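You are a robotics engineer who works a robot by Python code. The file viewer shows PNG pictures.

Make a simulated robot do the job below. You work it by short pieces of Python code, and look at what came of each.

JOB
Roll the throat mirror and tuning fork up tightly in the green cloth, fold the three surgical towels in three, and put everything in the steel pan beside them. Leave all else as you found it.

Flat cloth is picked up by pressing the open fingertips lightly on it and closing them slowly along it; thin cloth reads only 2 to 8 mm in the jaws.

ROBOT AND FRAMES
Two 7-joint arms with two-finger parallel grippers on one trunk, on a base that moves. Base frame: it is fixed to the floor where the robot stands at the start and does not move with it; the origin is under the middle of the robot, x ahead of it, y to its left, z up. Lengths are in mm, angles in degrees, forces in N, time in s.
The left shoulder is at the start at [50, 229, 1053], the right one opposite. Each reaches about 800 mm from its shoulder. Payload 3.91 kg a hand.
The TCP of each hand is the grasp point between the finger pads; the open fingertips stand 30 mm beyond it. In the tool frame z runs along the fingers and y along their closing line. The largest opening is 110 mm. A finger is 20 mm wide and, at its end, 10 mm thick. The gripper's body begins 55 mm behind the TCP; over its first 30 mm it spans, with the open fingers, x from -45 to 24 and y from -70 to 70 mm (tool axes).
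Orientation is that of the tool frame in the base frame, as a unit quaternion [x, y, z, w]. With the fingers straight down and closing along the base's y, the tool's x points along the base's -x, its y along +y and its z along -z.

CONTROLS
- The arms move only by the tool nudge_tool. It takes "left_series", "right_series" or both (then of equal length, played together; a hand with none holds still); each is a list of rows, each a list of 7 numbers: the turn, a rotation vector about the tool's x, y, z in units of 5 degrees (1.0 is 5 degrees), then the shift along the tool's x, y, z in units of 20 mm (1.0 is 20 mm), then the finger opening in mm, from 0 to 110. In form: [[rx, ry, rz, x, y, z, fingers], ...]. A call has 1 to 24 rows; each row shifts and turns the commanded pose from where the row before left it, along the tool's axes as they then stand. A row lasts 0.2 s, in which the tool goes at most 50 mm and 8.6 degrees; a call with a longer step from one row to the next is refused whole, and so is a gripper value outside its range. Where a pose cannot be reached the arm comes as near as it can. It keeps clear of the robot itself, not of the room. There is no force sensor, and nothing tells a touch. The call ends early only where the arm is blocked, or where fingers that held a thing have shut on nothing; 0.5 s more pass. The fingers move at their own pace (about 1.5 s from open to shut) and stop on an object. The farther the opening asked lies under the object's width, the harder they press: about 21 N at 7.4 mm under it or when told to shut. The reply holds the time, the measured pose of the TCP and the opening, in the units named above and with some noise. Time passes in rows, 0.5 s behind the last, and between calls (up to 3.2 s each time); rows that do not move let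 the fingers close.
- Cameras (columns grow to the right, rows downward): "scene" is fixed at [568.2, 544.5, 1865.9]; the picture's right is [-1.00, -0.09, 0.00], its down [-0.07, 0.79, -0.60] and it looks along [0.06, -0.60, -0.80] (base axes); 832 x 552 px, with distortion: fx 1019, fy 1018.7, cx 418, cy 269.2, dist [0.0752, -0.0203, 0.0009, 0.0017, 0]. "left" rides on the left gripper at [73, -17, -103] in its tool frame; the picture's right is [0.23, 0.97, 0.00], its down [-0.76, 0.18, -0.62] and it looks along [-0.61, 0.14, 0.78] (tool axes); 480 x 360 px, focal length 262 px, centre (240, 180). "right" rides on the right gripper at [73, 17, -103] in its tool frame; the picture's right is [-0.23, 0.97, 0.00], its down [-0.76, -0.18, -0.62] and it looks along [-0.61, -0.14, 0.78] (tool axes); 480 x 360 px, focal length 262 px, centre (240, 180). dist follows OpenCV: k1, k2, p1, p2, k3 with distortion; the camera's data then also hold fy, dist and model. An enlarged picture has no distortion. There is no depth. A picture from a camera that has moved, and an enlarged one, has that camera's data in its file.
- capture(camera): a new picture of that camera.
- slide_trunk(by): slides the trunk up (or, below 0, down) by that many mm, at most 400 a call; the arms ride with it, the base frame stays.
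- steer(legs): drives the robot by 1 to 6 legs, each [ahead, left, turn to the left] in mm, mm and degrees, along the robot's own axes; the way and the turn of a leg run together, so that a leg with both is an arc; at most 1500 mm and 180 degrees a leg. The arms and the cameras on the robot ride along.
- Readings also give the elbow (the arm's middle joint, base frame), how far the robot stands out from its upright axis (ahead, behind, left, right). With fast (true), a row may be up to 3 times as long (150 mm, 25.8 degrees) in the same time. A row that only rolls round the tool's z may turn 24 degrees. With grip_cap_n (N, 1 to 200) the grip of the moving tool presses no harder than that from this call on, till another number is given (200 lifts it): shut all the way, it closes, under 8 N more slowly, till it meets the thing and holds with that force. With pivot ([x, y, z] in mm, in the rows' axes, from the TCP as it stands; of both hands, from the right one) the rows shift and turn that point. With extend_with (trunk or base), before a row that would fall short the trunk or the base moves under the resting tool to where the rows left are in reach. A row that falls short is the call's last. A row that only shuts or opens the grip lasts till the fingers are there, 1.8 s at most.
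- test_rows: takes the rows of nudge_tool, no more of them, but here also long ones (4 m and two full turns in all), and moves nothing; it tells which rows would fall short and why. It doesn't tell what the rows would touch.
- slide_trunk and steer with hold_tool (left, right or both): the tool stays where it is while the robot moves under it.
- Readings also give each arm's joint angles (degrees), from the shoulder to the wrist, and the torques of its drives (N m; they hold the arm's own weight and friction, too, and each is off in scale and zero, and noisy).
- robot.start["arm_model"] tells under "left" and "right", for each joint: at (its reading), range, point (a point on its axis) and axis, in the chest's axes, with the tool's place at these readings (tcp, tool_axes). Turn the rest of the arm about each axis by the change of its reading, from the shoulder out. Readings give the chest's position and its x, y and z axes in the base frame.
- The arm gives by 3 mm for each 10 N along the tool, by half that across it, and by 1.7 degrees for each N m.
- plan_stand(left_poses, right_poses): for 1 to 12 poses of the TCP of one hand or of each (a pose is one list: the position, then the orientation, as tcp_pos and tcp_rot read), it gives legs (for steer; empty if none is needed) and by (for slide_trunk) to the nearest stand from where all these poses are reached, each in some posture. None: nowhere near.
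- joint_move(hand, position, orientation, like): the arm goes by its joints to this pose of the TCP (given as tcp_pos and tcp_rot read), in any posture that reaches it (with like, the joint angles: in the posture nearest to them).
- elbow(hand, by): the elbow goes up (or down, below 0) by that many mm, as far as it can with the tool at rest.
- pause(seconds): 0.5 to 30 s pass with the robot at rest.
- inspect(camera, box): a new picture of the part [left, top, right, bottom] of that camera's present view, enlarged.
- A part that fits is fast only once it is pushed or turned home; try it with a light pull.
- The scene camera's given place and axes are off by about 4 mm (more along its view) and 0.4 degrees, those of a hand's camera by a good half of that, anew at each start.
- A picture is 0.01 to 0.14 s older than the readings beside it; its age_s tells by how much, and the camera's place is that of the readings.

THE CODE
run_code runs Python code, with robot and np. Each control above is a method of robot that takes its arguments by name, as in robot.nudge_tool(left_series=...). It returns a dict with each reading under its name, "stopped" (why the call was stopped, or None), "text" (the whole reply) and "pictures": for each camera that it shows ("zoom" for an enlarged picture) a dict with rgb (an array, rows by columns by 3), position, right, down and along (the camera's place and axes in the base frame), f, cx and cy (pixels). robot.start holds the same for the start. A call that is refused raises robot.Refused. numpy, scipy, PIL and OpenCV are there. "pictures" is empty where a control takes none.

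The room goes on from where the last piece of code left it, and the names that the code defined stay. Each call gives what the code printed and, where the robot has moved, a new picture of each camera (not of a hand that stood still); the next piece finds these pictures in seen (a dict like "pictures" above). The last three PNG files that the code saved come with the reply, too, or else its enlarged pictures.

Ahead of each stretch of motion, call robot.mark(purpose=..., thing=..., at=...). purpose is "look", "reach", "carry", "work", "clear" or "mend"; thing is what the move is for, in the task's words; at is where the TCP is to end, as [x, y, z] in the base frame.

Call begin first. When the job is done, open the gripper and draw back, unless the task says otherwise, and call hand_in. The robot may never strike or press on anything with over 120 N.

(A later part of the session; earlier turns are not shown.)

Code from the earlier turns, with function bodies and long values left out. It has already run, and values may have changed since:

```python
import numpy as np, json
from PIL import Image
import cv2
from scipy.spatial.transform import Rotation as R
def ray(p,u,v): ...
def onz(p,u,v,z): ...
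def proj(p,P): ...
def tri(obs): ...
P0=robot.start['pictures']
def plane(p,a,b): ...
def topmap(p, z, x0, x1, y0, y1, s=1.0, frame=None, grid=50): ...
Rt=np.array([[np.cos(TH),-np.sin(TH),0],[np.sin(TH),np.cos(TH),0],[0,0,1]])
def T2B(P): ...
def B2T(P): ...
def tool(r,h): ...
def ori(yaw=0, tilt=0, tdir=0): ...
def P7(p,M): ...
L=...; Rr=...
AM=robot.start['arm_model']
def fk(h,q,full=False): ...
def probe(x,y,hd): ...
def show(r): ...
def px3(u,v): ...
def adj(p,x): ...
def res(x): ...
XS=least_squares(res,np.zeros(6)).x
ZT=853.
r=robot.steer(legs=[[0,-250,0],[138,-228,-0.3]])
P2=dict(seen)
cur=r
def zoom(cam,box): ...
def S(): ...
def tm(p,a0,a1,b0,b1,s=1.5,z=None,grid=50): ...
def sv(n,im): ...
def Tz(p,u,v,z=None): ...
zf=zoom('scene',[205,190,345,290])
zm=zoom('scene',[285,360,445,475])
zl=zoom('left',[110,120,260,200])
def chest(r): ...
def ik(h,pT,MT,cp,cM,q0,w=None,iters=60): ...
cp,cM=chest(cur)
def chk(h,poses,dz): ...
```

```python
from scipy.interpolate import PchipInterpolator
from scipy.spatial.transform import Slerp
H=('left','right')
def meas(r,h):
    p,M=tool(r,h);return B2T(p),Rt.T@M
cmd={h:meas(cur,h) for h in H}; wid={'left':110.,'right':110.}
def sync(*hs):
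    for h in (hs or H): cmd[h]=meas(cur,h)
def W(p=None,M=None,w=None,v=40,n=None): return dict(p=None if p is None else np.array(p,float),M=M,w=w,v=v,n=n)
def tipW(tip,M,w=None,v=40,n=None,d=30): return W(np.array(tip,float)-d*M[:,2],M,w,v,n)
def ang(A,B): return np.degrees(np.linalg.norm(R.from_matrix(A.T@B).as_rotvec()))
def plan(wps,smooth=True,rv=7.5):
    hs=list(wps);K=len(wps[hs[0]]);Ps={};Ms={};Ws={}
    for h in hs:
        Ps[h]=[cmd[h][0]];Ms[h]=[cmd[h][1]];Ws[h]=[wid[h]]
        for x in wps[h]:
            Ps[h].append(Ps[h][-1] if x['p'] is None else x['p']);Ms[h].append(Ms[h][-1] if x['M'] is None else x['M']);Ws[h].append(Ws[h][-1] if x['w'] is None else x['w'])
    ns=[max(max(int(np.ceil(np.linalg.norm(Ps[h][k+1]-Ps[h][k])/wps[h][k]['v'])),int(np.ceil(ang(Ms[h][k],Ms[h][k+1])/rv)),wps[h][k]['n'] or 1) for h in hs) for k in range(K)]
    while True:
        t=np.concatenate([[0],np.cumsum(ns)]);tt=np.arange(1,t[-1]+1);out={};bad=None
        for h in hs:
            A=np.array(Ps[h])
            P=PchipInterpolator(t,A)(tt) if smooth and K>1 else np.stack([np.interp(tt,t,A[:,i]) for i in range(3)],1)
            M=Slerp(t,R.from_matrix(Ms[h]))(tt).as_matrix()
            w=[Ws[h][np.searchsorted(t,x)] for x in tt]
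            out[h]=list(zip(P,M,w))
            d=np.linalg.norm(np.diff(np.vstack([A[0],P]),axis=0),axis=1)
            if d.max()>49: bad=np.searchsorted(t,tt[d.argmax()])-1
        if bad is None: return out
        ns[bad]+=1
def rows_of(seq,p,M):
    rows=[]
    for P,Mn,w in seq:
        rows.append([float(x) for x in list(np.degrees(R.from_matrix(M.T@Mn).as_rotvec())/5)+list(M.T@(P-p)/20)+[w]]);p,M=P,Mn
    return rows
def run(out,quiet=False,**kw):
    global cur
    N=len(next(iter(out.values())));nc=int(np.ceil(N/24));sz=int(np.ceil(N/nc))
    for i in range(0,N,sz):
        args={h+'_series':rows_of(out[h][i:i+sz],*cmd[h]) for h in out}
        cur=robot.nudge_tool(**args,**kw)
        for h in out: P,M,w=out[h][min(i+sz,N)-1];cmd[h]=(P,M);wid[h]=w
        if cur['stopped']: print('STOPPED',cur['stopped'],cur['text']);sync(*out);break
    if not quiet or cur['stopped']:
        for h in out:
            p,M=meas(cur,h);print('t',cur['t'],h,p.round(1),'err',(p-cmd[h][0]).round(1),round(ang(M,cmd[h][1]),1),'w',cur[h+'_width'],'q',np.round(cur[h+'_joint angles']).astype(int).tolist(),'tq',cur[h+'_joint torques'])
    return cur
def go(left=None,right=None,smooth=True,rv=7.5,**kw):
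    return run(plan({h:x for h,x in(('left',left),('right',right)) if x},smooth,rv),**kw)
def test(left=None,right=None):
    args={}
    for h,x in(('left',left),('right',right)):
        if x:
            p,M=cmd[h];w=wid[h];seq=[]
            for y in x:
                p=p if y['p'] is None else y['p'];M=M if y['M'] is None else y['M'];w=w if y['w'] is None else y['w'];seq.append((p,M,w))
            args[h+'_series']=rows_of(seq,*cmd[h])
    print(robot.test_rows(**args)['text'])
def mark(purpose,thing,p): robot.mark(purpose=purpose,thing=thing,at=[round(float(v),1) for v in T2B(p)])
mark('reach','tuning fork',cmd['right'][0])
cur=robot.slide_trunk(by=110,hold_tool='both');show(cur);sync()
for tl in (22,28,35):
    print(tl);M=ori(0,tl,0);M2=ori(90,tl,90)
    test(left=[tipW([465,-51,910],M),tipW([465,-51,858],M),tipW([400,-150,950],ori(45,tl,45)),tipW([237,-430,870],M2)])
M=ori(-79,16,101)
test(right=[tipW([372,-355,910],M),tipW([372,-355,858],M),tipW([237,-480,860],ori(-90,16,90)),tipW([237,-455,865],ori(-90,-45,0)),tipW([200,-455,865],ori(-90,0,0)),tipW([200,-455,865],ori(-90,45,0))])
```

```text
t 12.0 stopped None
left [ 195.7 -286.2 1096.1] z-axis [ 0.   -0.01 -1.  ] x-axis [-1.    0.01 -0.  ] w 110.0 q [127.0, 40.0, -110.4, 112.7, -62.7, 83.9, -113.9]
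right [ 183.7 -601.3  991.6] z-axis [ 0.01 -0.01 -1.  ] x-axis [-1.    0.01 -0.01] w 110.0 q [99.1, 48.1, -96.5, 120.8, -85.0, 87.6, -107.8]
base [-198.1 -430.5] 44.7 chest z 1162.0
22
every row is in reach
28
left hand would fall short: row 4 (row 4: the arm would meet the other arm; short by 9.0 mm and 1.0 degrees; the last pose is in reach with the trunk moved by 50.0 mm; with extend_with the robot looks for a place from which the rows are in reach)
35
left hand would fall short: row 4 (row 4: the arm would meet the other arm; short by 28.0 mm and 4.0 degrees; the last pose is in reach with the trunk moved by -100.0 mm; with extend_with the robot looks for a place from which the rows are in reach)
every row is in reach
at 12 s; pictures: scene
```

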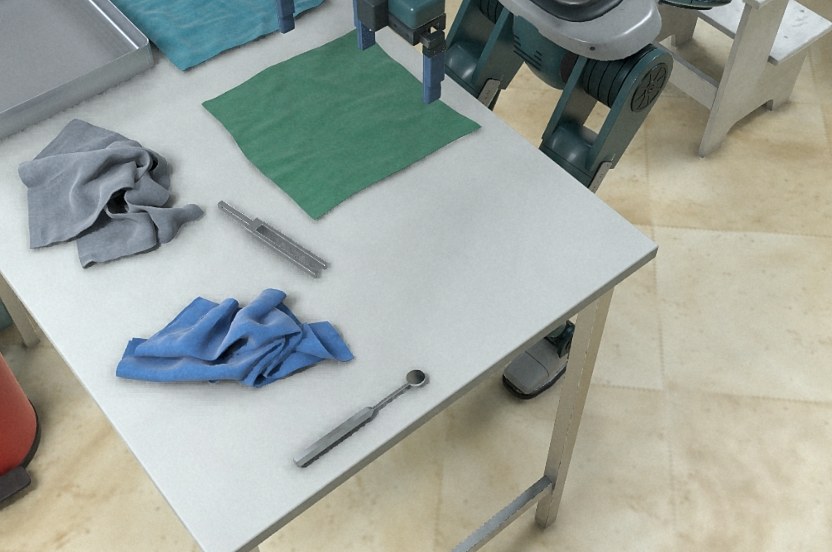

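```python
MF=ori(-79,16,101);MM=ori(0,22,0)
mark('reach','tuning fork and throat mirror',[372,-363,885])
go(left=[tipW([455,-53,895],MM,45)],right=[tipW([372,-363,895],MF,50)])
P3={}
for h in H:
    P3[h]=zoom(h,[120,20,400,230])
sv('a',np.vstack([cv2.resize(P3[h]['rgb'],None,fx=2,fy=2,interpolation=cv2.INTER_CUBIC) for h in H]))
```

```text
t 14.6 left [443.3 -53.8 922.7] err [-0.5 -0.8 -0.1] 0.4 w 45.2 q [97, 44, -117, 62, -81, 52, -163] tq [15.95, -1.52, 5.2, -1.67, -0.19, -0.54, 0.15]
t 14.6 right [ 372.4 -369.7  924.9] err [-1.2  1.4  1.1] 0.3 w 49.9 q [85, -4, -93, 42, -78, 76, -58] tq [16.1, -0.36, 3.37, 0.28, -0.06, -0.14, 0.12]
at 15 s; pictures: scene, right, left, a.png
```

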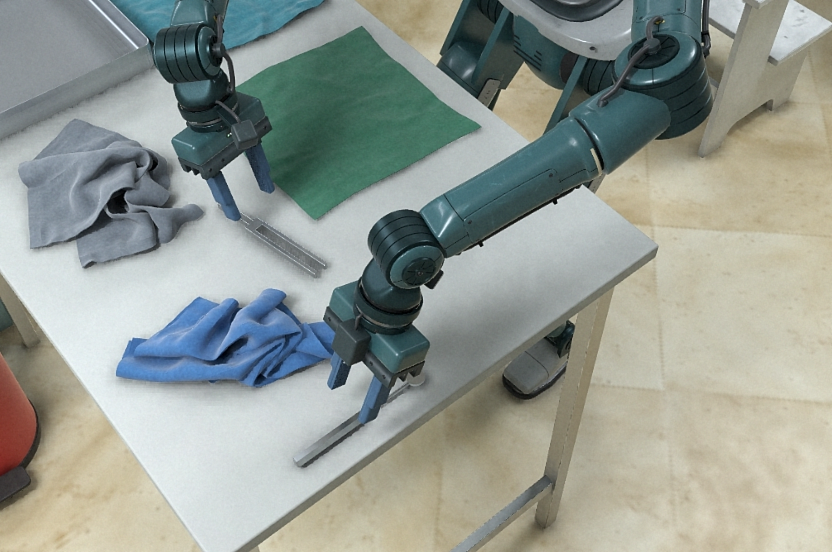

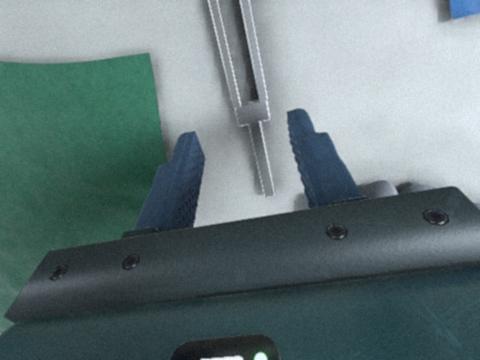

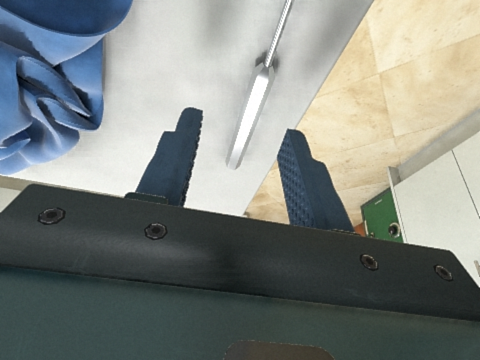

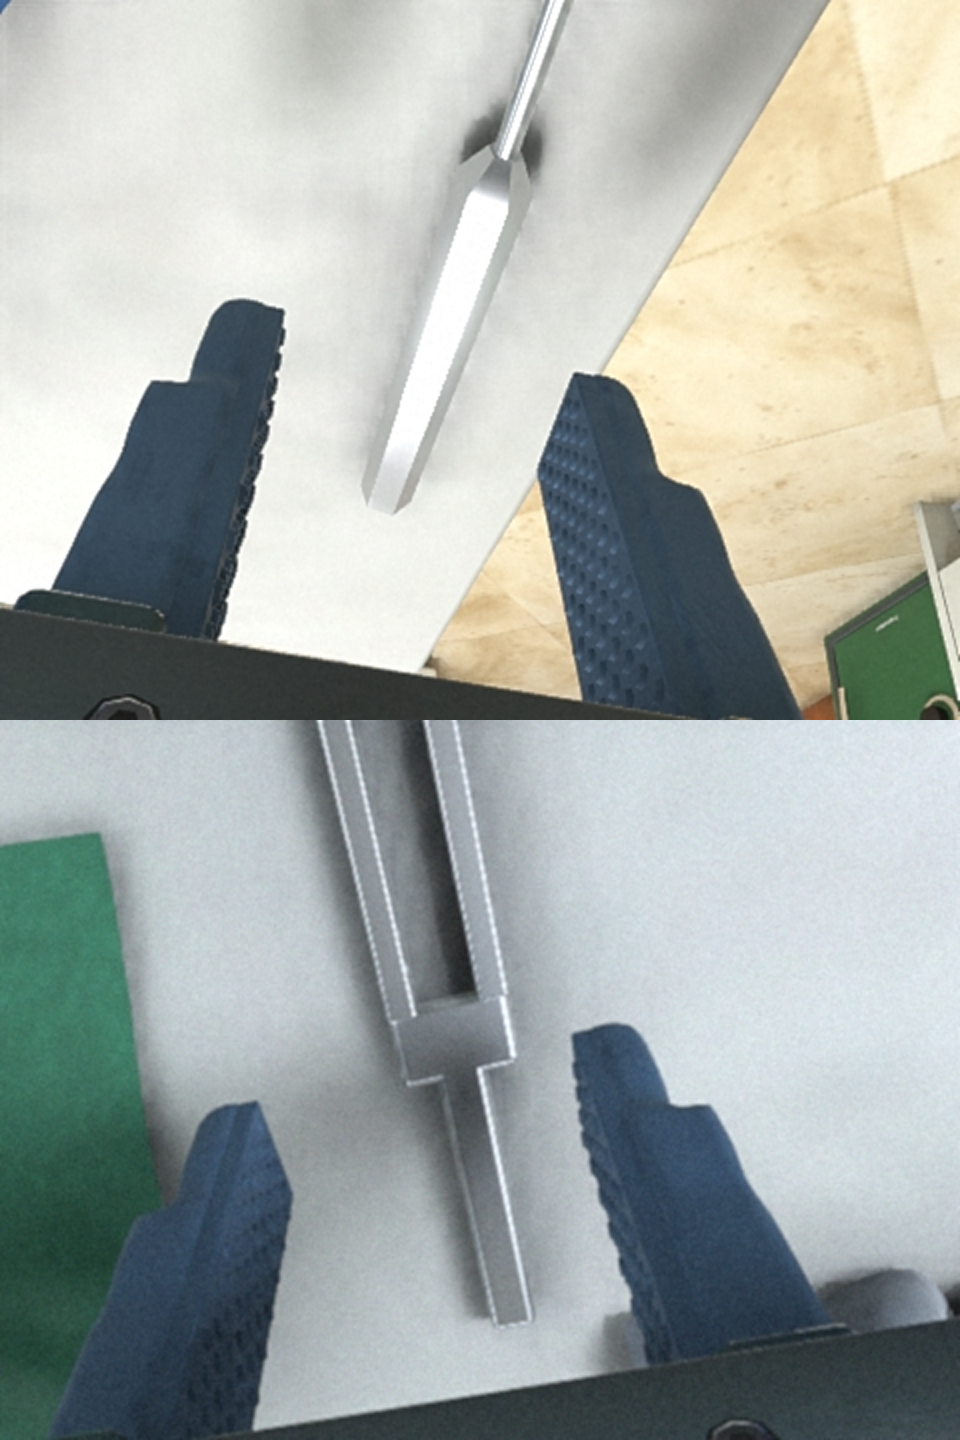

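```python
FO={'right':[((10,-55,30),px3(437,427)),((-10,-55,30),px3(477,502)),((10,55,30),px3(1034,299)),((-10,55,30),px3(1032,397))],
    'left':[((10,-55,30),px3(418,289)),((-10,-55,30),px3(419,388)),((10,55,30),px3(1025,422)),((-10,55,30),px3(983,498))]}
for h in H:
    p,M=tool(robot.start,h)
    for P,uv in FO[h]: print(h,(proj(P0[h],p+M@np.array(P))[0]-uv).round(1))
zr=P3['right'];zL=P3['left']
def T3(obs):
    X,e=tri(obs);return B2T(X).round(1),np.round(e,1)
print('green corner',T3([(zr,100/2,(833-720)/2),(zf,636,164),(zl,286,81)]),Tz(zr,50,56.5),Tz(zf,636,164),Tz(zl,286,81))
print('yoke far',T3([(zr,515/2,(1058-720)/2),(zf,251,206),(zl,176,210)]))
print('yoke near',T3([(zr,406/2,(1084-720)/2),(zf,316,151),(zl,173,174)]))
print('stem end',T3([(zr,513/2,(1323-720)/2),(zf,113,65),(zl,54,190)]))
for z in (862,865,868):
    print(z,[Tz(zr,u/2,(v-720)/2,z).round(1) for u,v in[(515,1058),(406,1084),(513,1323),(320,720),(458,720)]])
    print(z,[Tz(zL,u/2,v/2,z).round(1) for u,v in[(489,197),(384,510)]],[Tz(zm,u,v-550,z).round(1) for u,v in[(430,785),(85,1025)]])
print('mirror',T3([(zL,489/2,197/2),(zm,424,778-550)]),T3([(zL,384/2,510/2),(zm,80,1022-550)]))
print(tri([(zr,50,56.5),(P2['left'],199,128)]))
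```

```text
left [2.6 3.6]
left [2.3 3.9]
left [-5.7  1.2]
left [-6.   2.9]
right [-0.5  3. ]
right [0.3 4.6]
right [-7.1  4.8]
right [-6.4  4.8]
green corner (array([ 309.9, -316.9,  859.2]), array([4.8, 1.3, 5.7])) [ 307.36155016 -311.75137736  854.        ] [ 308.34656911 -319.26257854  854.        ] [ 313.03167844 -322.88379679  854.        ]
yoke far (array([ 388.9, -360.4,  864.2]), array([5.6, 1. , 6.4]))
yoke near (array([ 367.5, -364. ,  864.5]), array([4.6, 0.9, 5.1]))
stem end (array([ 389.5, -419.5,  862.8]), array([5.4, 1.2, 6.6]))
862 [array([ 388.2, -355.1,  862. ]), array([ 366.3, -359.9,  862. ]), array([ 388.7, -413.8,  862. ]), array([ 353.1, -295.6,  862. ]), array([ 377.3, -296.6,  862. ])]
862 [array([437.4, -47.2, 862. ]), array([541.1, -46.4, 862. ])] [array([432.9, -49.9, 862. ]), array([531.4, -51.3, 862. ])]
865 [array([ 388.1, -354.6,  865. ]), array([ 366.5, -359.3,  865. ]), array([ 388.6, -412.3,  865. ]), array([ 353.5, -296.1,  865. ]), array([ 377.4, -297. ,  865. ])]
865 [array([435.1, -47.7, 865. ]), array([536.4, -46.9, 865. ])] [array([433.9, -48.4, 865. ]), array([532.1, -49.9, 865. ])]
868 [array([ 388., -354.,  868.]), array([ 366.8, -358.7,  868. ]), array([ 388.5, -410.9,  868. ]), array([ 354. , -296.6,  868. ]), array([ 377.5, -297.5,  868. ])]
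868 [array([432.8, -48.2, 868. ]), array([531.7, -47.5, 868. ])] [array([434.9, -47. , 868. ]), array([532.7, -48.5, 868. ])]
mirror (array([434.1, -48.9, 867.1]), array([1., 1.])) (array([532.9, -48.5, 868. ]), array([1.3, 1.3]))
(array([ 777.08873207, -304.18862829,  860.02478626]), [np.float64(5.608166083969511), np.float64(5.608166083969573)])
at 15 s; pictures: none, as the robot has not moved
```

```python
ZT=854.
mark('reach','tuning fork and throat mirror',[374,-346,887])
go(left=[tipW([464,-47,872],MM,v=20),tipW([466,-47,859],MM,v=8)],right=[tipW([374,-342,872],MF,v=20),tipW([374,-340,858],MF,v=8)])
go(left=[W(w=0)],right=[W(w=0)],grip_cap_n=18)
```

```text
t 15.8 left [454.5 -47.9 887.1] err [-0.3 -0.9  0.3] 0.4 w 45.2 q [91, 41, -115, 55, -79, 49, -167] tq [16.55, -0.73, 4.8, -1.52, -0.11, -0.5, 0.18]
t 15.8 right [ 374.8 -347.1  887.8] err [-0.7  1.   1. ] 0.3 w 49.9 q [81, -12, -93, 29, -78, 74, -63] tq [15.8, -0.85, 2.51, 0.53, 0.03, -0.07, 0.15]
t 17.1 left [454.7 -47.4 887.2] err [-0.  -0.4  0.4] 0.4 w 13.0 q [91, 41, -115, 55, -79, 49, -167] tq [16.02, -1.0, 4.96, -1.62, -0.12, -0.49, 0.18]
t 17.1 right [ 374.9 -347.2  887.6] err [-0.7  0.9  0.8] 0.3 w 23.7 q [81, -12, -93, 29, -78, 74, -63] tq [15.71, -1.86, 2.77, -0.24, 0.01, 0.03, 0.06]
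at 17 s; pictures: scene, right, left
```

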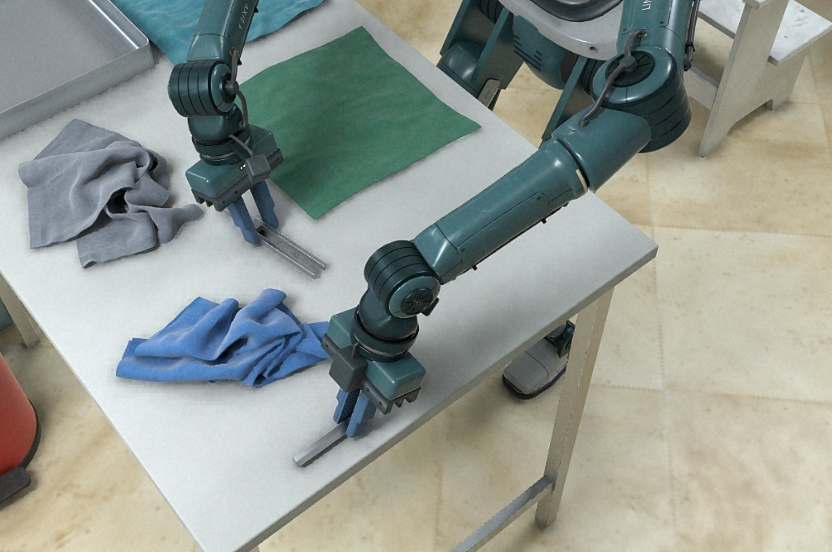

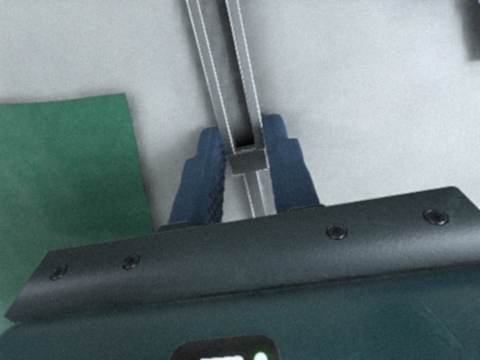

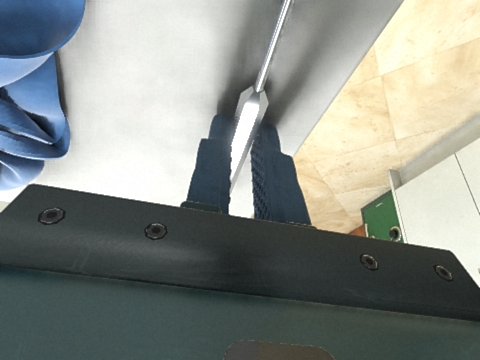

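```python
zr2=zoom('right',[60,40,300,220]);sv('a',cv2.resize(zr2['rgb'],None,fx=2,fy=2,interpolation=cv2.INTER_CUBIC))
print(T3([(zr,50,56.5),(cur['pictures']['right'],126,93.5)]))
MF2=ori(-92,16,88)
mark('carry','tuning fork and throat mirror',[234,-480,890])
L=[tipW([455,-50,905],MM,v=25),tipW([400,-90,945],ori(25,22,25)),tipW([310,-170,945],ori(60,22,60)),tipW([290,-190,945],ori(68,22,68))]
Rr=[tipW([368,-344,895],MF,v=20),tipW([290,-420,905],ori(-87,16,93)),tipW([235,-471,876],MF2),tipW([234,-472,861],MF2,v=6)]
test(L,Rr)
go(L,Rr)
```

```text
Traceback (most recent call last):
  File "code21", line 3, in <module>
    print(T3([(zr,50,56.5),(cur['pictures']['right'],126,93.5)]))
                            ~~~~~~~~~~~~~~~^^^^^^^^^
KeyError: 'right'
at 17 s; pictures: a.png
```

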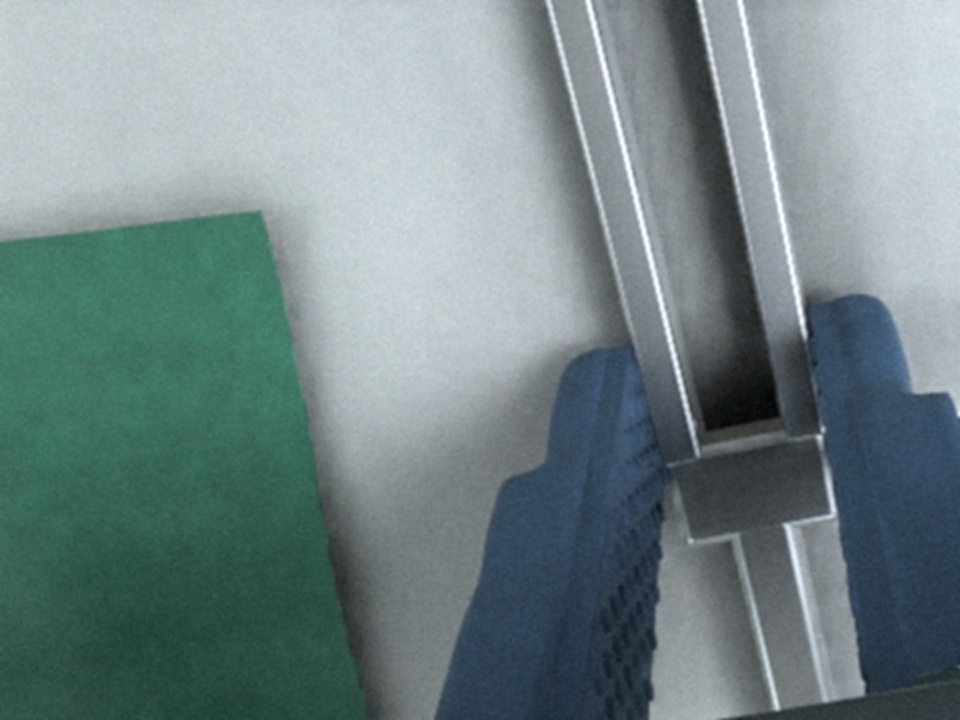

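```python
print(T3([(zr,50,56.5),(zr2,131,105.5)]))
MF2=ori(-92,16,88)
mark('carry','tuning fork and throat mirror',[234,-480,890])
L=[tipW([455,-50,905],MM,v=25),tipW([400,-90,945],ori(25,22,25)),tipW([310,-170,945],ori(60,22,60)),tipW([290,-190,945],ori(68,22,68))]
Rr=[tipW([368,-344,895],MF,v=20),tipW([290,-420,905],ori(-87,16,93)),tipW([235,-471,876],MF2),tipW([234,-472,861],MF2,v=6)]
test(L,Rr)
go(L,Rr)
```

```text
(array([ 307.5, -311.7,  854.7]), array([0.2, 0.2]))
every row is in reach
t 20.4 left [ 285.8 -201.1  972.9] err [ 0.  -0.7  0.1] 0.2 w 12.9 q [111, 37, -120, 104, -94, 84, -48] tq [13.38, -1.4, 5.79, -1.85, -0.34, 0.1, 0.1]
t 20.4 right [ 233.3 -479.3  890.8] err [-0.4  1.   1. ] 0.2 w 23.7 q [87, 31, -102, 103, -92, 62, -17] tq [13.05, -0.29, 5.16, 0.65, -0.21, -0.11, 0.14]
at 20 s; pictures: scene, right, left
```

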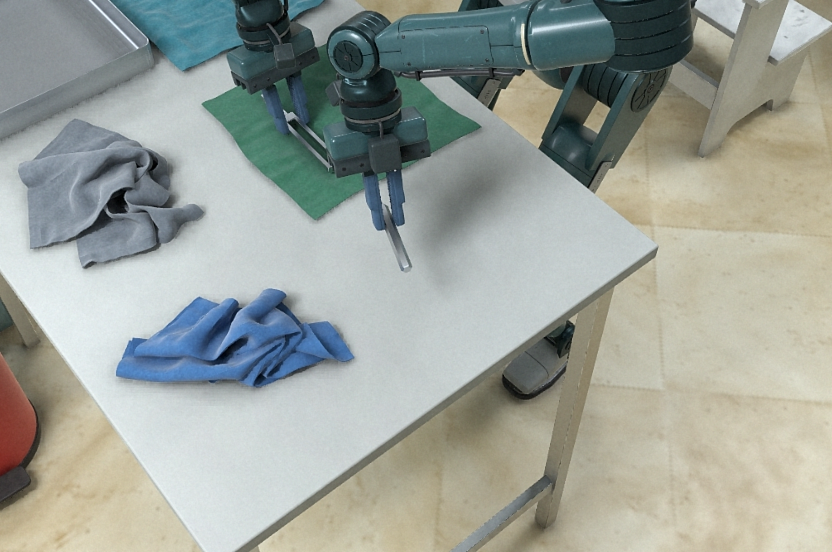

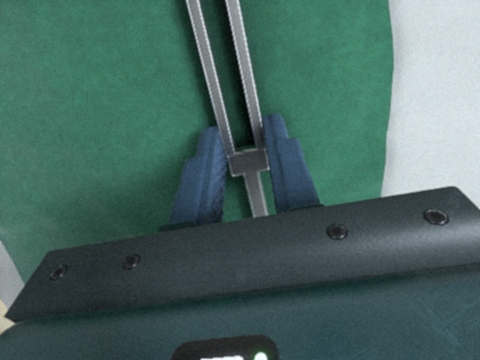

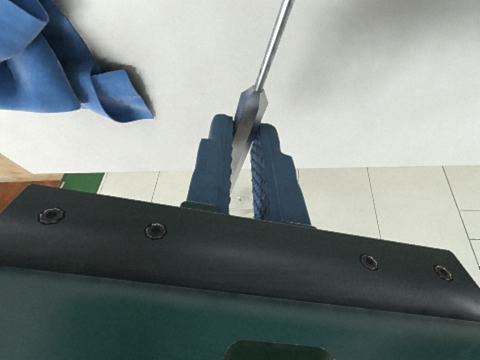

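```python
mark('clear','tuning fork',[250,-690,970])
go(right=[W(w=38)],quiet=True)
MM2=ori(88,22,88)
mark('carry','throat mirror',[234,-446,915])
Rr=[tipW([234,-482,900],MF2,v=25),tipW([250,-620,935],ori(-92,10,88),30),tipW([260,-670,935],ori(-92,10,88))]
L=[tipW([280,-205,945],ori(72,22,72)),tipW([240,-380,915],ori(86,22,86)),tipW([234,-438,884],MM2,v=25)]
test(L,Rr)
go(L,Rr)
zL2=zoom('left',[140,0,380,180]);zs=zoom('scene',[230,60,410,200])
sv('a',cv2.resize(zL2['rgb'],None,fx=2,fy=2,interpolation=cv2.INTER_CUBIC));sv('b',zs['rgb'])
```

```text
every row is in reach
t 23.5 left [ 232.7 -449.1  911.9] err [-0.9  0.1  0.1] 0.1 w 12.9 q [97, -5, -114, 78, -82, 90, -12] tq [15.07, 0.38, 5.56, -1.26, -0.16, 0.19, 0.13]
t 23.5 right [ 260.2 -674.4  965.7] err [0.4 0.8 1.2] 0.2 w 29.6 q [96, 57, -100, 103, -81, 77, -43] tq [11.23, -1.2, 5.31, 0.02, -0.15, 0.01, 0.12]
at 23 s; pictures: scene, right, left, a.png, b.png
```

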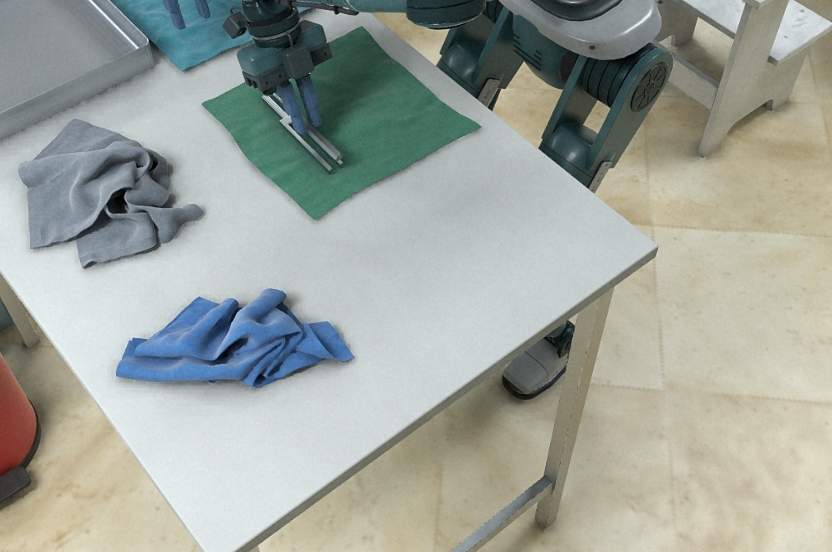

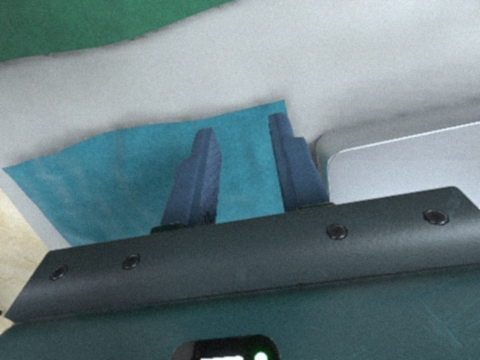

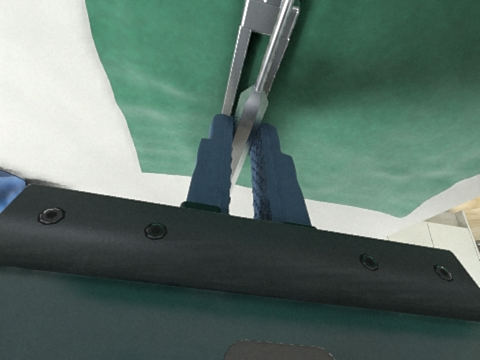

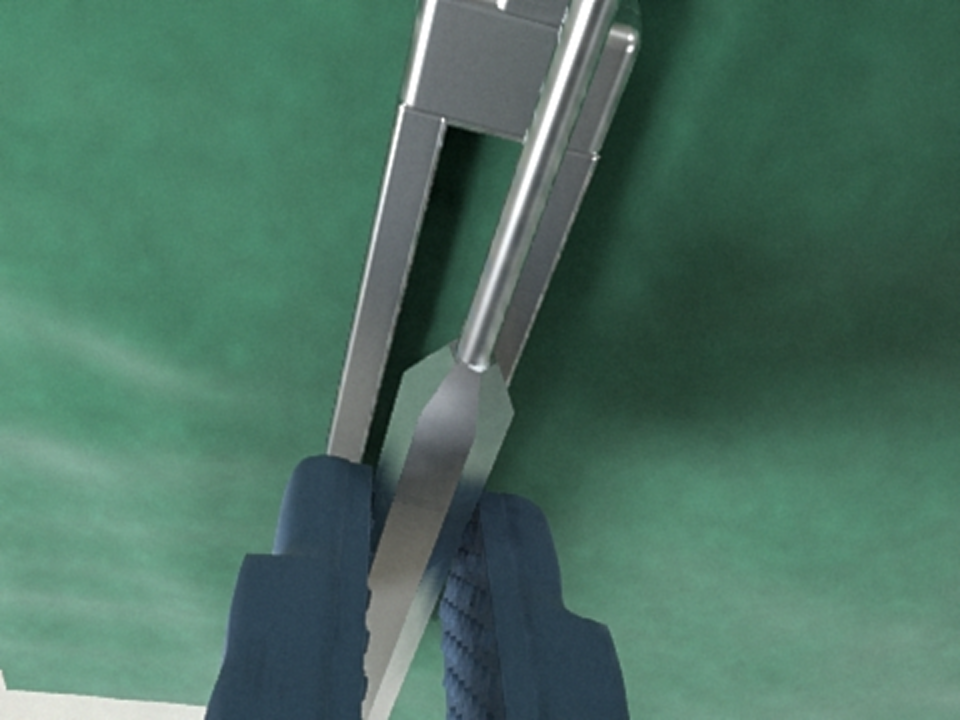

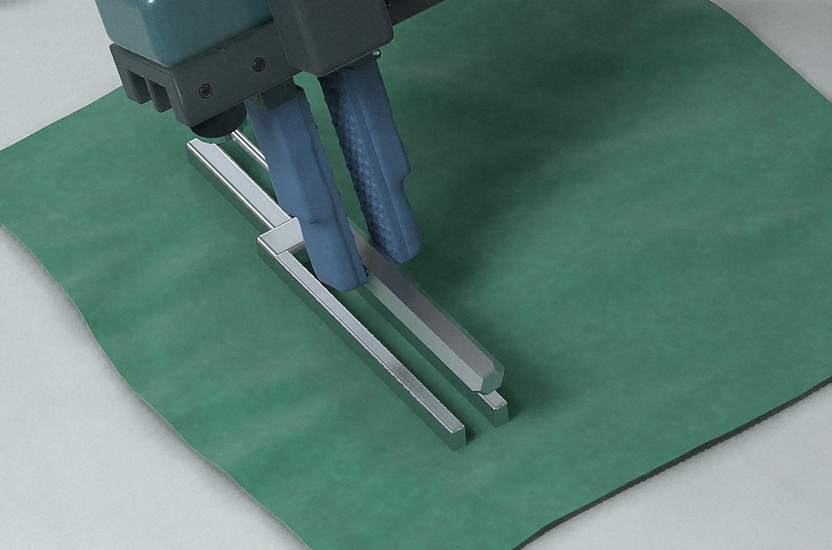

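```python
for z in (863,866,869):
    pts=[Tz(zL2,u/2,v/2,z).round(1) for u,v in[(400,105),(598,157),(328,455),(510,385)]];print(z,pts)
# mirror stem in the same picture, at its held height (6.5 above its underside)
zc=meas(cur,'left')[0][2]-30*np.cos(np.radians(22))-859+860.5
print(zc,[Tz(zL2,u/2,v/2,zc).round(1) for u,v in[(473,362),(590,10)]])
print([Tz(zL2,u/2,v/2,zc+6.5).round(1) for u,v in[(447,430),(385,620)]])
print([Tz(zs,u,v,866).round(1) for u,v in[(459,429),(502,404),(194,141)]])
```

```text
863 [array([ 244.4, -487.8,  863. ]), array([ 221.1, -487.1,  863. ]), array([ 245.8, -431.3,  863. ]), array([ 221.9, -452.2,  863. ])]
866 [array([ 244.4, -489.5,  866. ]), array([ 221.7, -488.8,  866. ]), array([ 245.8, -434.5,  866. ]), array([ 222.5, -454.8,  866. ])]
869 [array([ 244.5, -491.3,  869. ]), array([ 222.4, -490.6,  869. ]), array([ 245.8, -437.7,  869. ]), array([ 223.2, -457.5,  869. ])]
885.5844843629964 [array([ 231.5, -474.3,  885.6]), array([ 230.8, -512. ,  885.6])]
[array([ 233.1, -469.7,  892.1]), array([ 233.9, -430.9,  892.1])]
[array([ 244.2, -368.4,  866. ]), array([ 225.9, -368.3,  866. ]), array([ 231.7, -544.4,  866. ])]
at 23 s; pictures: none, as the robot has not moved
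```

```python
MM2=ori(88.6,22,88.6)
mark('carry','throat mirror',[235.7,-446,898])
go(left=[tipW([235.7,-435,870],MM2,v=5)])
go(left=[W(w=26)],quiet=True)
ML=ori(88);MR=ori(-92)
mark('reach','green cloth far edge',[300,-345,920])
L=[tipW([237,-440,900],MM2,v=20),tipW([275,-370,905],ori(88,6,88),30),tipW([295,-343,885],ML)]
Rr=[tipW([262,-660,935],ori(-92,10,88)),tipW([280,-610,915],ori(-92,3,88),30),tipW([290,-577,885],MR)]
test(L,Rr)
go(L,Rr)
sv('a',np.vstack([tm(robot.capture(camera=h)['pictures'][h],150,380,-680,-250,2.5) for h in H]))
sv('b',zoom('scene',[190,40,410,230])['rgb'])
```

```text
t 24.3 left [ 235.5 -446.2  898.3] err [0.  0.1 0.5] 0.2 w 12.9 q [96, -5, -115, 77, -82, 89, -12] tq [14.6, 0.18, 5.41, -1.28, -0.19, 0.2, 0.12]
every row is in reach
t 26.8 left [ 294.7 -342.8  915.8] err [-0.3  0.2  0.8] 0.2 w 29.9 q [96, 24, -109, 88, -84, 74, -29] tq [14.69, -0.55, 6.38, -0.93, 0.09, -0.23, 0.09]
t 26.8 right [ 290.1 -576.5  915.5] err [0.1 0.5 0.5] 0.4 w 29.6 q [92, 34, -103, 93, -89, 78, -29] tq [13.68, -0.29, 5.47, -0.37, -0.11, 0.11, 0.02]
at 27 s; pictures: scene, right, left, a.png, b.png
```

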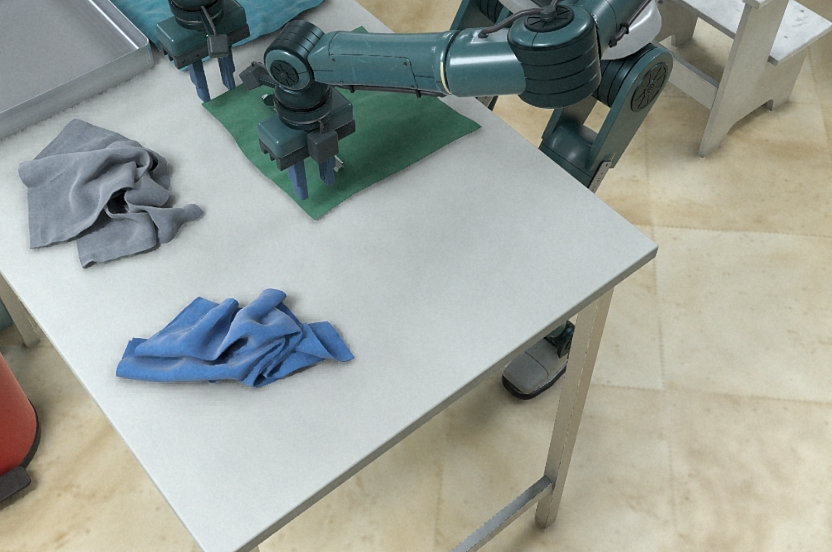

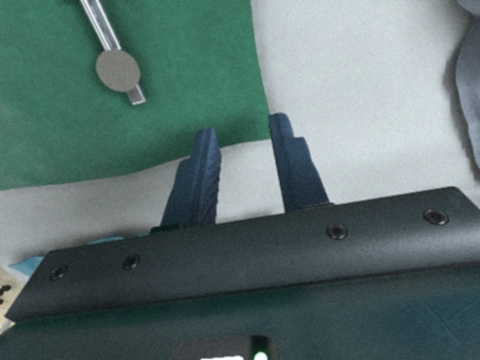

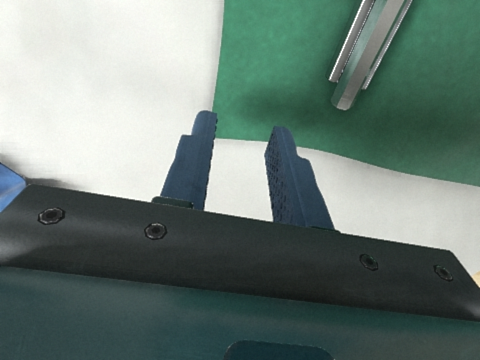

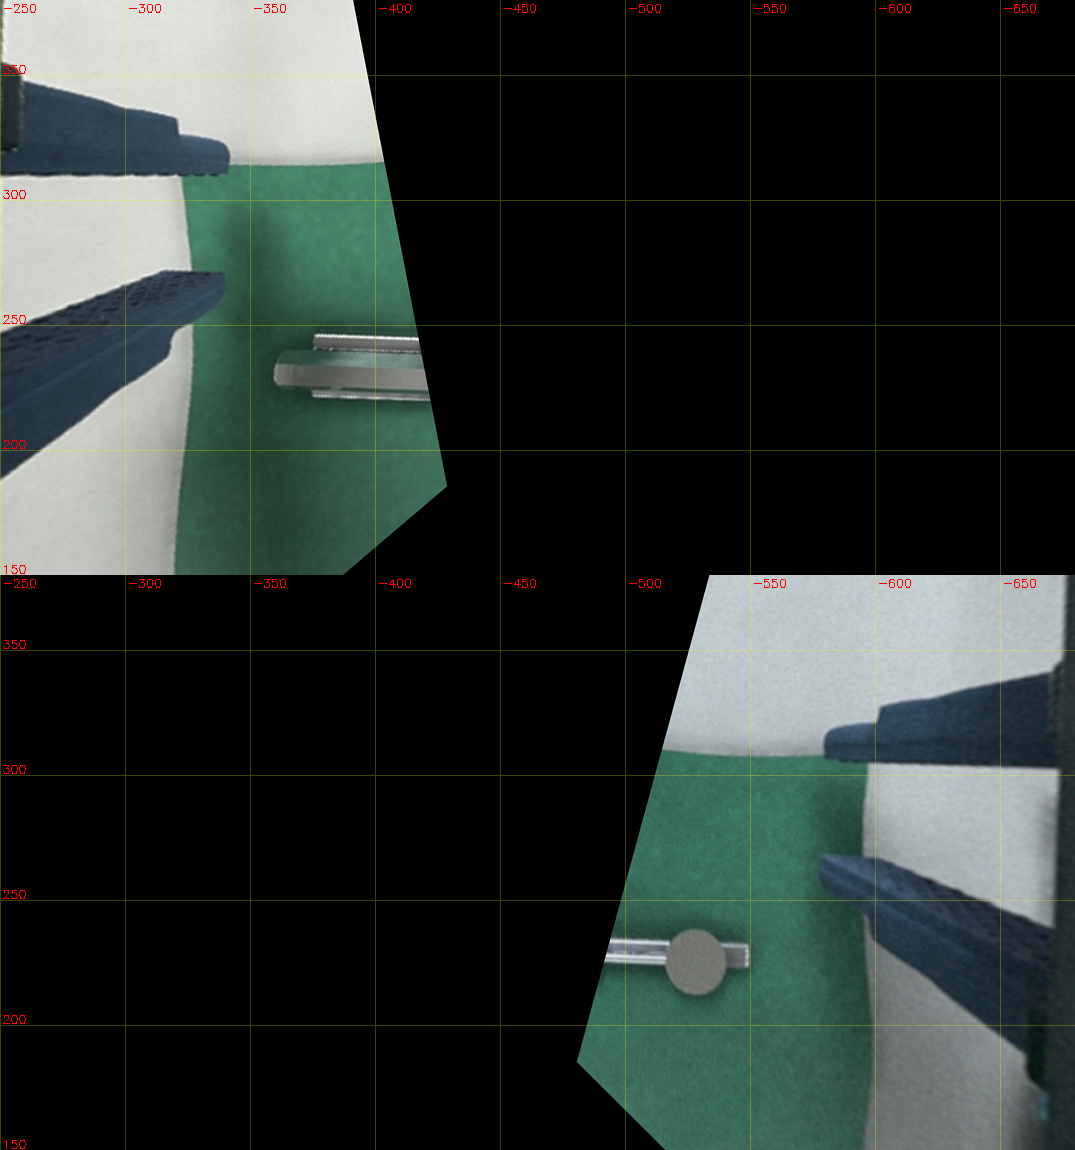

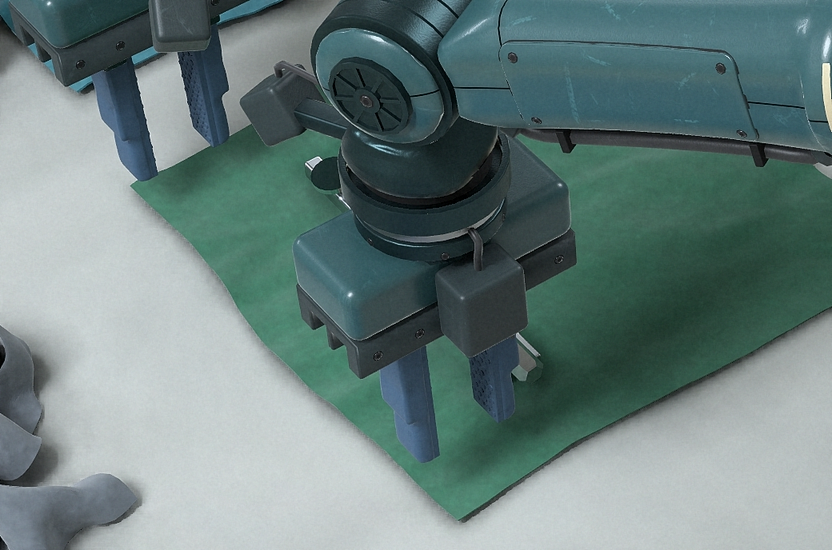

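```python
mark('reach','green cloth far edge',[298,-344,883])
go([tipW([298,-344,862],ML,26,v=15),tipW([298,-344,853],ML,v=4)],[tipW([292,-576,862],MR,26,v=15),tipW([292,-576,853],MR,v=4)],grip_cap_n=200)
sv('a',np.vstack([cv2.resize(zoom(h,[160,60,340,195])['rgb'],None,fx=1.5,fy=1.5,interpolation=cv2.INTER_CUBIC) for h in H]))
```

```text
t 27.9 left [ 297.6 -344.5  884.2] err [-0.4 -0.5  1.2] 0.2 w 25.9 q [92, 23, -110, 86, -86, 71, -30] tq [14.97, -1.26, 5.98, -0.7, -0.11, -0.24, 0.11]
t 27.9 right [ 291.8 -575.4  885.7] err [-0.2  0.6  2.7] 0.4 w 25.6 q [90, 33, -105, 91, -90, 74, -30] tq [11.83, -0.7, 4.15, 0.3, -0.14, -0.01, 0.1]
at 28 s; pictures: scene, right, left, a.png
```

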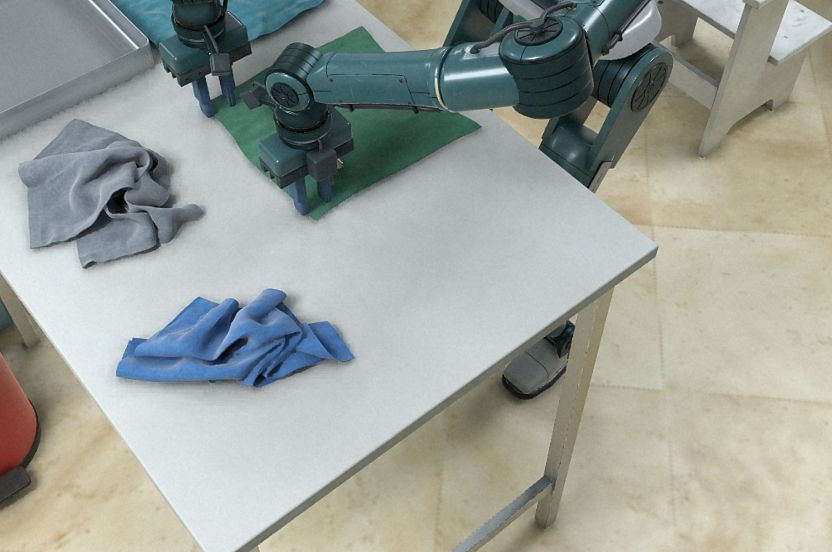

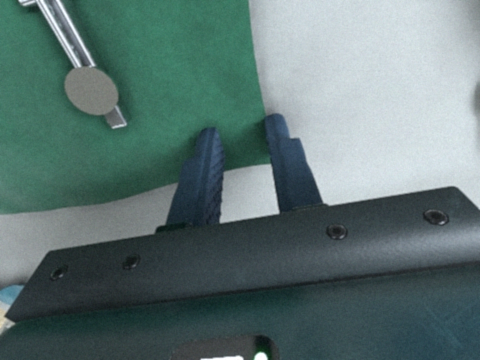

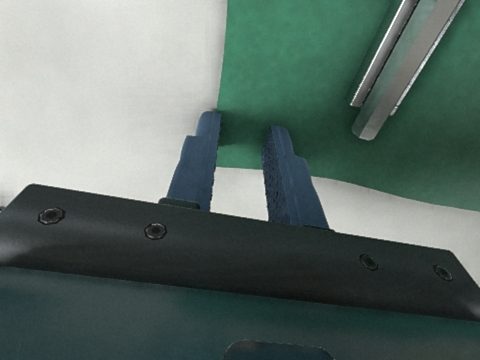

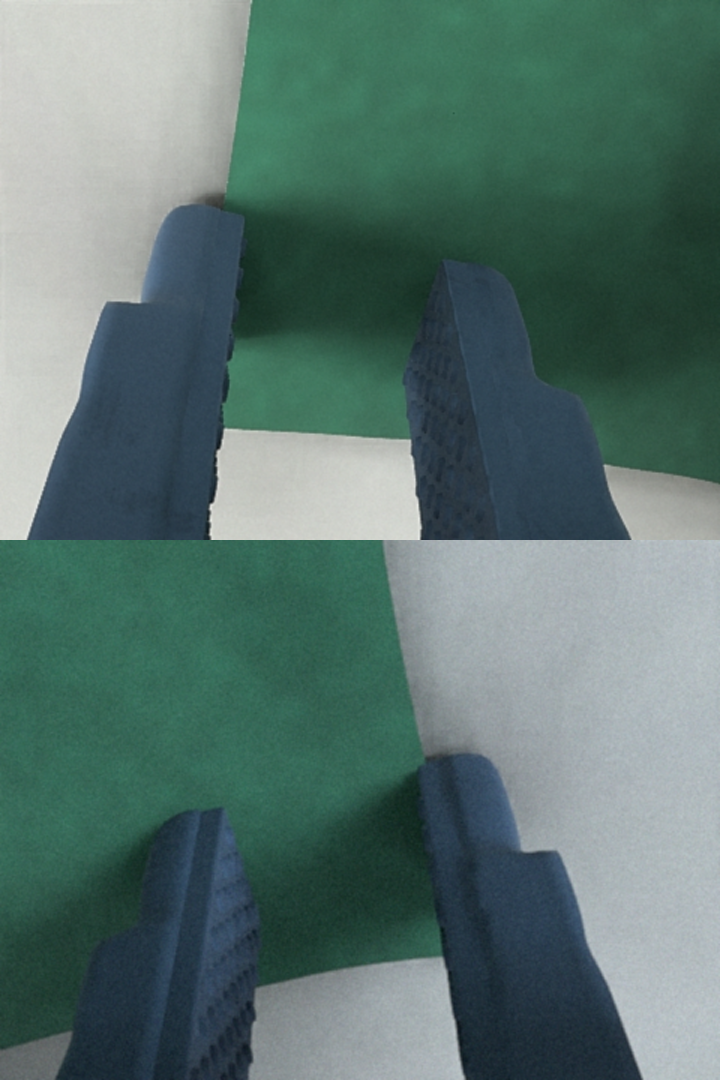

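```python
mark('work','green cloth far edge',[288,-344,881])
go([tipW([298,-344,850.5],ML)],[tipW([292,-576,852.5],MR)])
L=[tipW([295,-344,850.5],ML,20),tipW([292,-344,850.5],ML,14),tipW([289,-344,850.5],ML,0),tipW([287,-344,850.5],ML,0),W(n=2)]
Rr=[tipW([289,-576,852.5],MR,20),tipW([286,-576,852.5],MR,14),tipW([283,-576,852.5],MR,0),tipW([281,-576,852.5],MR,0),W(n=2)]
go(L,Rr)
def hz(box=[150,40,350,190],n='a',f=1.5):
    global Z
    Z={h:zoom(h,box) for h in H}
    sv(n,np.hstack([cv2.resize(Z[h]['rgb'],None,fx=f,fy=f,interpolation=cv2.INTER_CUBIC) for h in H]))
hz();sv('b',zoom('scene',[190,40,410,230])['rgb'])
```

```text
t 28.3 left [ 297.6 -344.4  883. ] err [-0.4 -0.4  2.5] 0.2 w 25.9 q [92, 23, -110, 86, -86, 71, -30] tq [13.22, -1.55, 5.1, -0.78, -0.11, -0.3, 0.17]
t 28.3 right [ 291.9 -575.3  885.7] err [-0.1  0.7  3.2] 0.4 w 25.5 q [90, 33, -105, 91, -90, 74, -30] tq [11.43, -0.85, 4.12, -0.36, -0.17, -0.14, 0.08]
t 29.6 left [ 286.9 -344.8  882.8] err [-0.1 -0.8  2.3] 0.5 w 1.8 q [93, 23, -111, 89, -87, 70, -27] tq [12.75, -0.72, 4.51, -0.29, 0.19, 0.01, 0.11]
t 29.6 right [ 281.5 -574.9  885.8] err [0.5 1.1 3.3] 0.1 w 1.8 q [90, 34, -106, 94, -91, 74, -28] tq [10.91, -0.74, 3.92, -0.08, 0.05, 0.27, 0.03]
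at 30 s; pictures: scene, right, left, a.png, b.png
```

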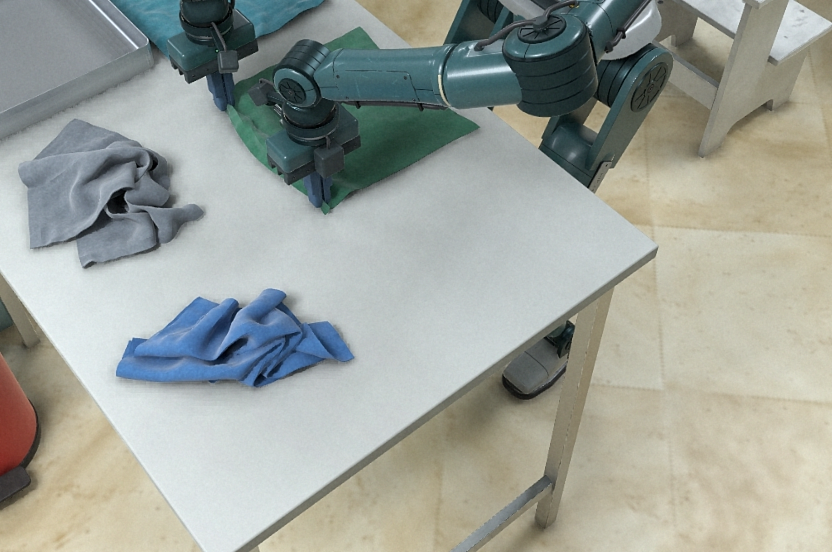

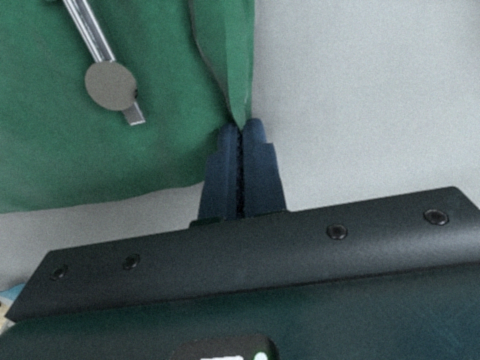

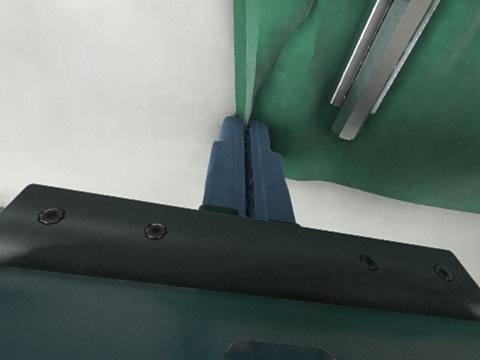

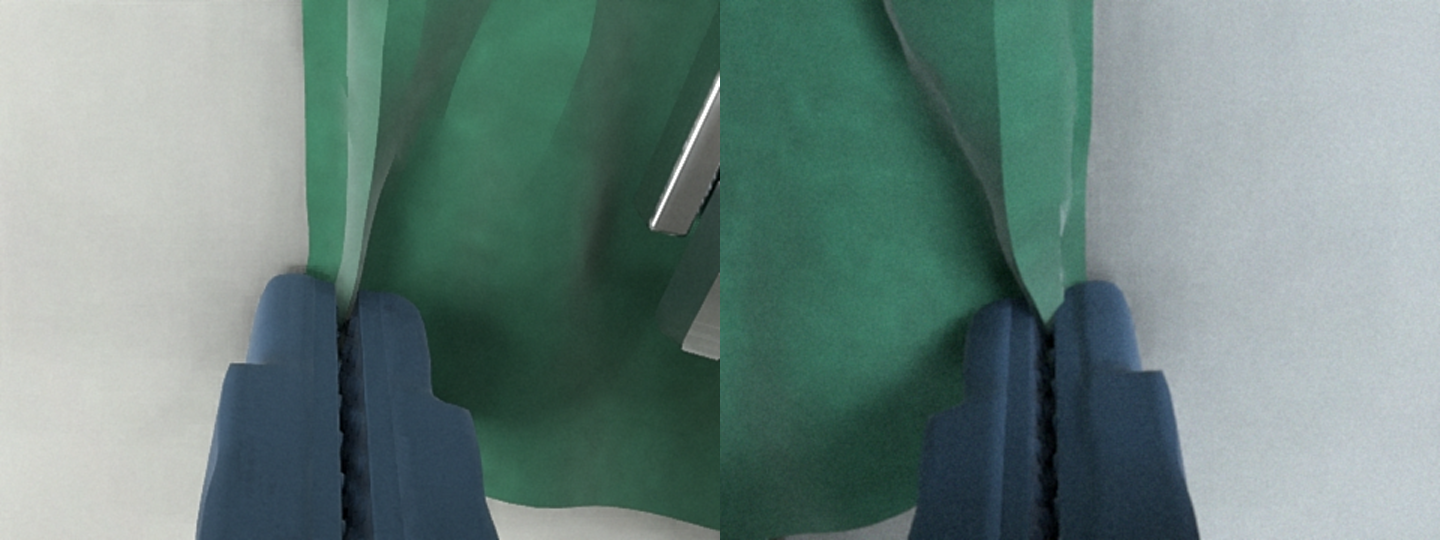

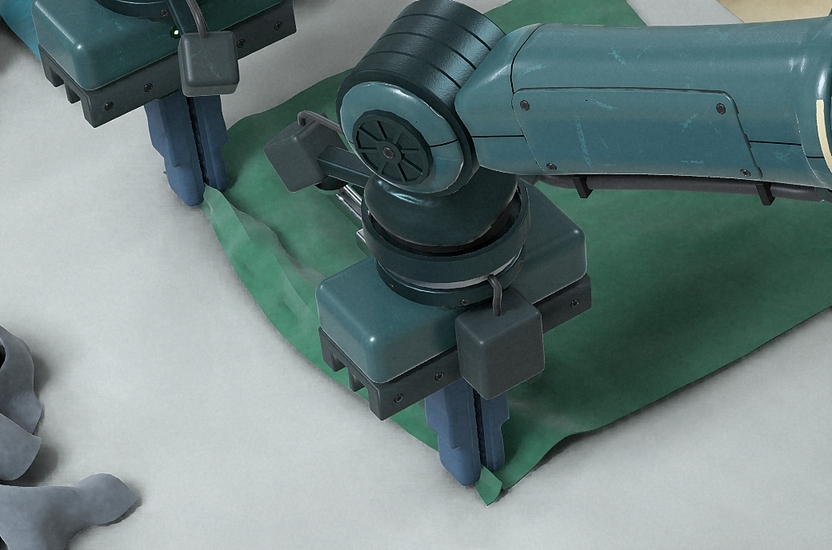

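```python
ZL,ZR=853.,855.7
def arc(pts,yawL=88,yawR=-92,bL=-344,bR=-576,da=-4,tdir=-2,v=15,w=None):
    L=[tipW([a,bL+db,ZL+z],ori(yawL,t,tdir),w,v) for a,z,t,db in pts]
    Rr=[tipW([a+da,bR+db,ZR+z],ori(yawR,t,tdir),w,v) for a,z,t,db in pts]
    return L,Rr
L,Rr=arc([(282,16,3,0),(262,35,12,1),(235,38,22,2),(213,30,32,3),(200,19,40,4)])
mark('work','green cloth over the instruments',L[-1]['p'])
test(L,Rr);go(L,Rr)
hz([100,0,400,225]);sv('b',zoom('scene',[190,40,410,230])['rgb'])
```

```text
every row is in reach
t 32.5 left [ 180.5 -339.5  895.6] err [-0.2 -0.2  0.6] 0.3 w 1.8 q [95, 27, -124, 135, -149, 82, 31] tq [11.24, -1.32, 4.72, 0.86, -0.48, 0.14, 0.11]
t 32.5 right [ 176.7 -570.6  898.8] err [-0.   0.8  1.1] 0.2 w 1.8 q [87, 40, -118, 139, -153, 86, 22] tq [9.09, -0.23, 3.91, 1.59, -0.84, 0.44, 0.12]
at 33 s; pictures: scene, right, left, a.png, b.png
```

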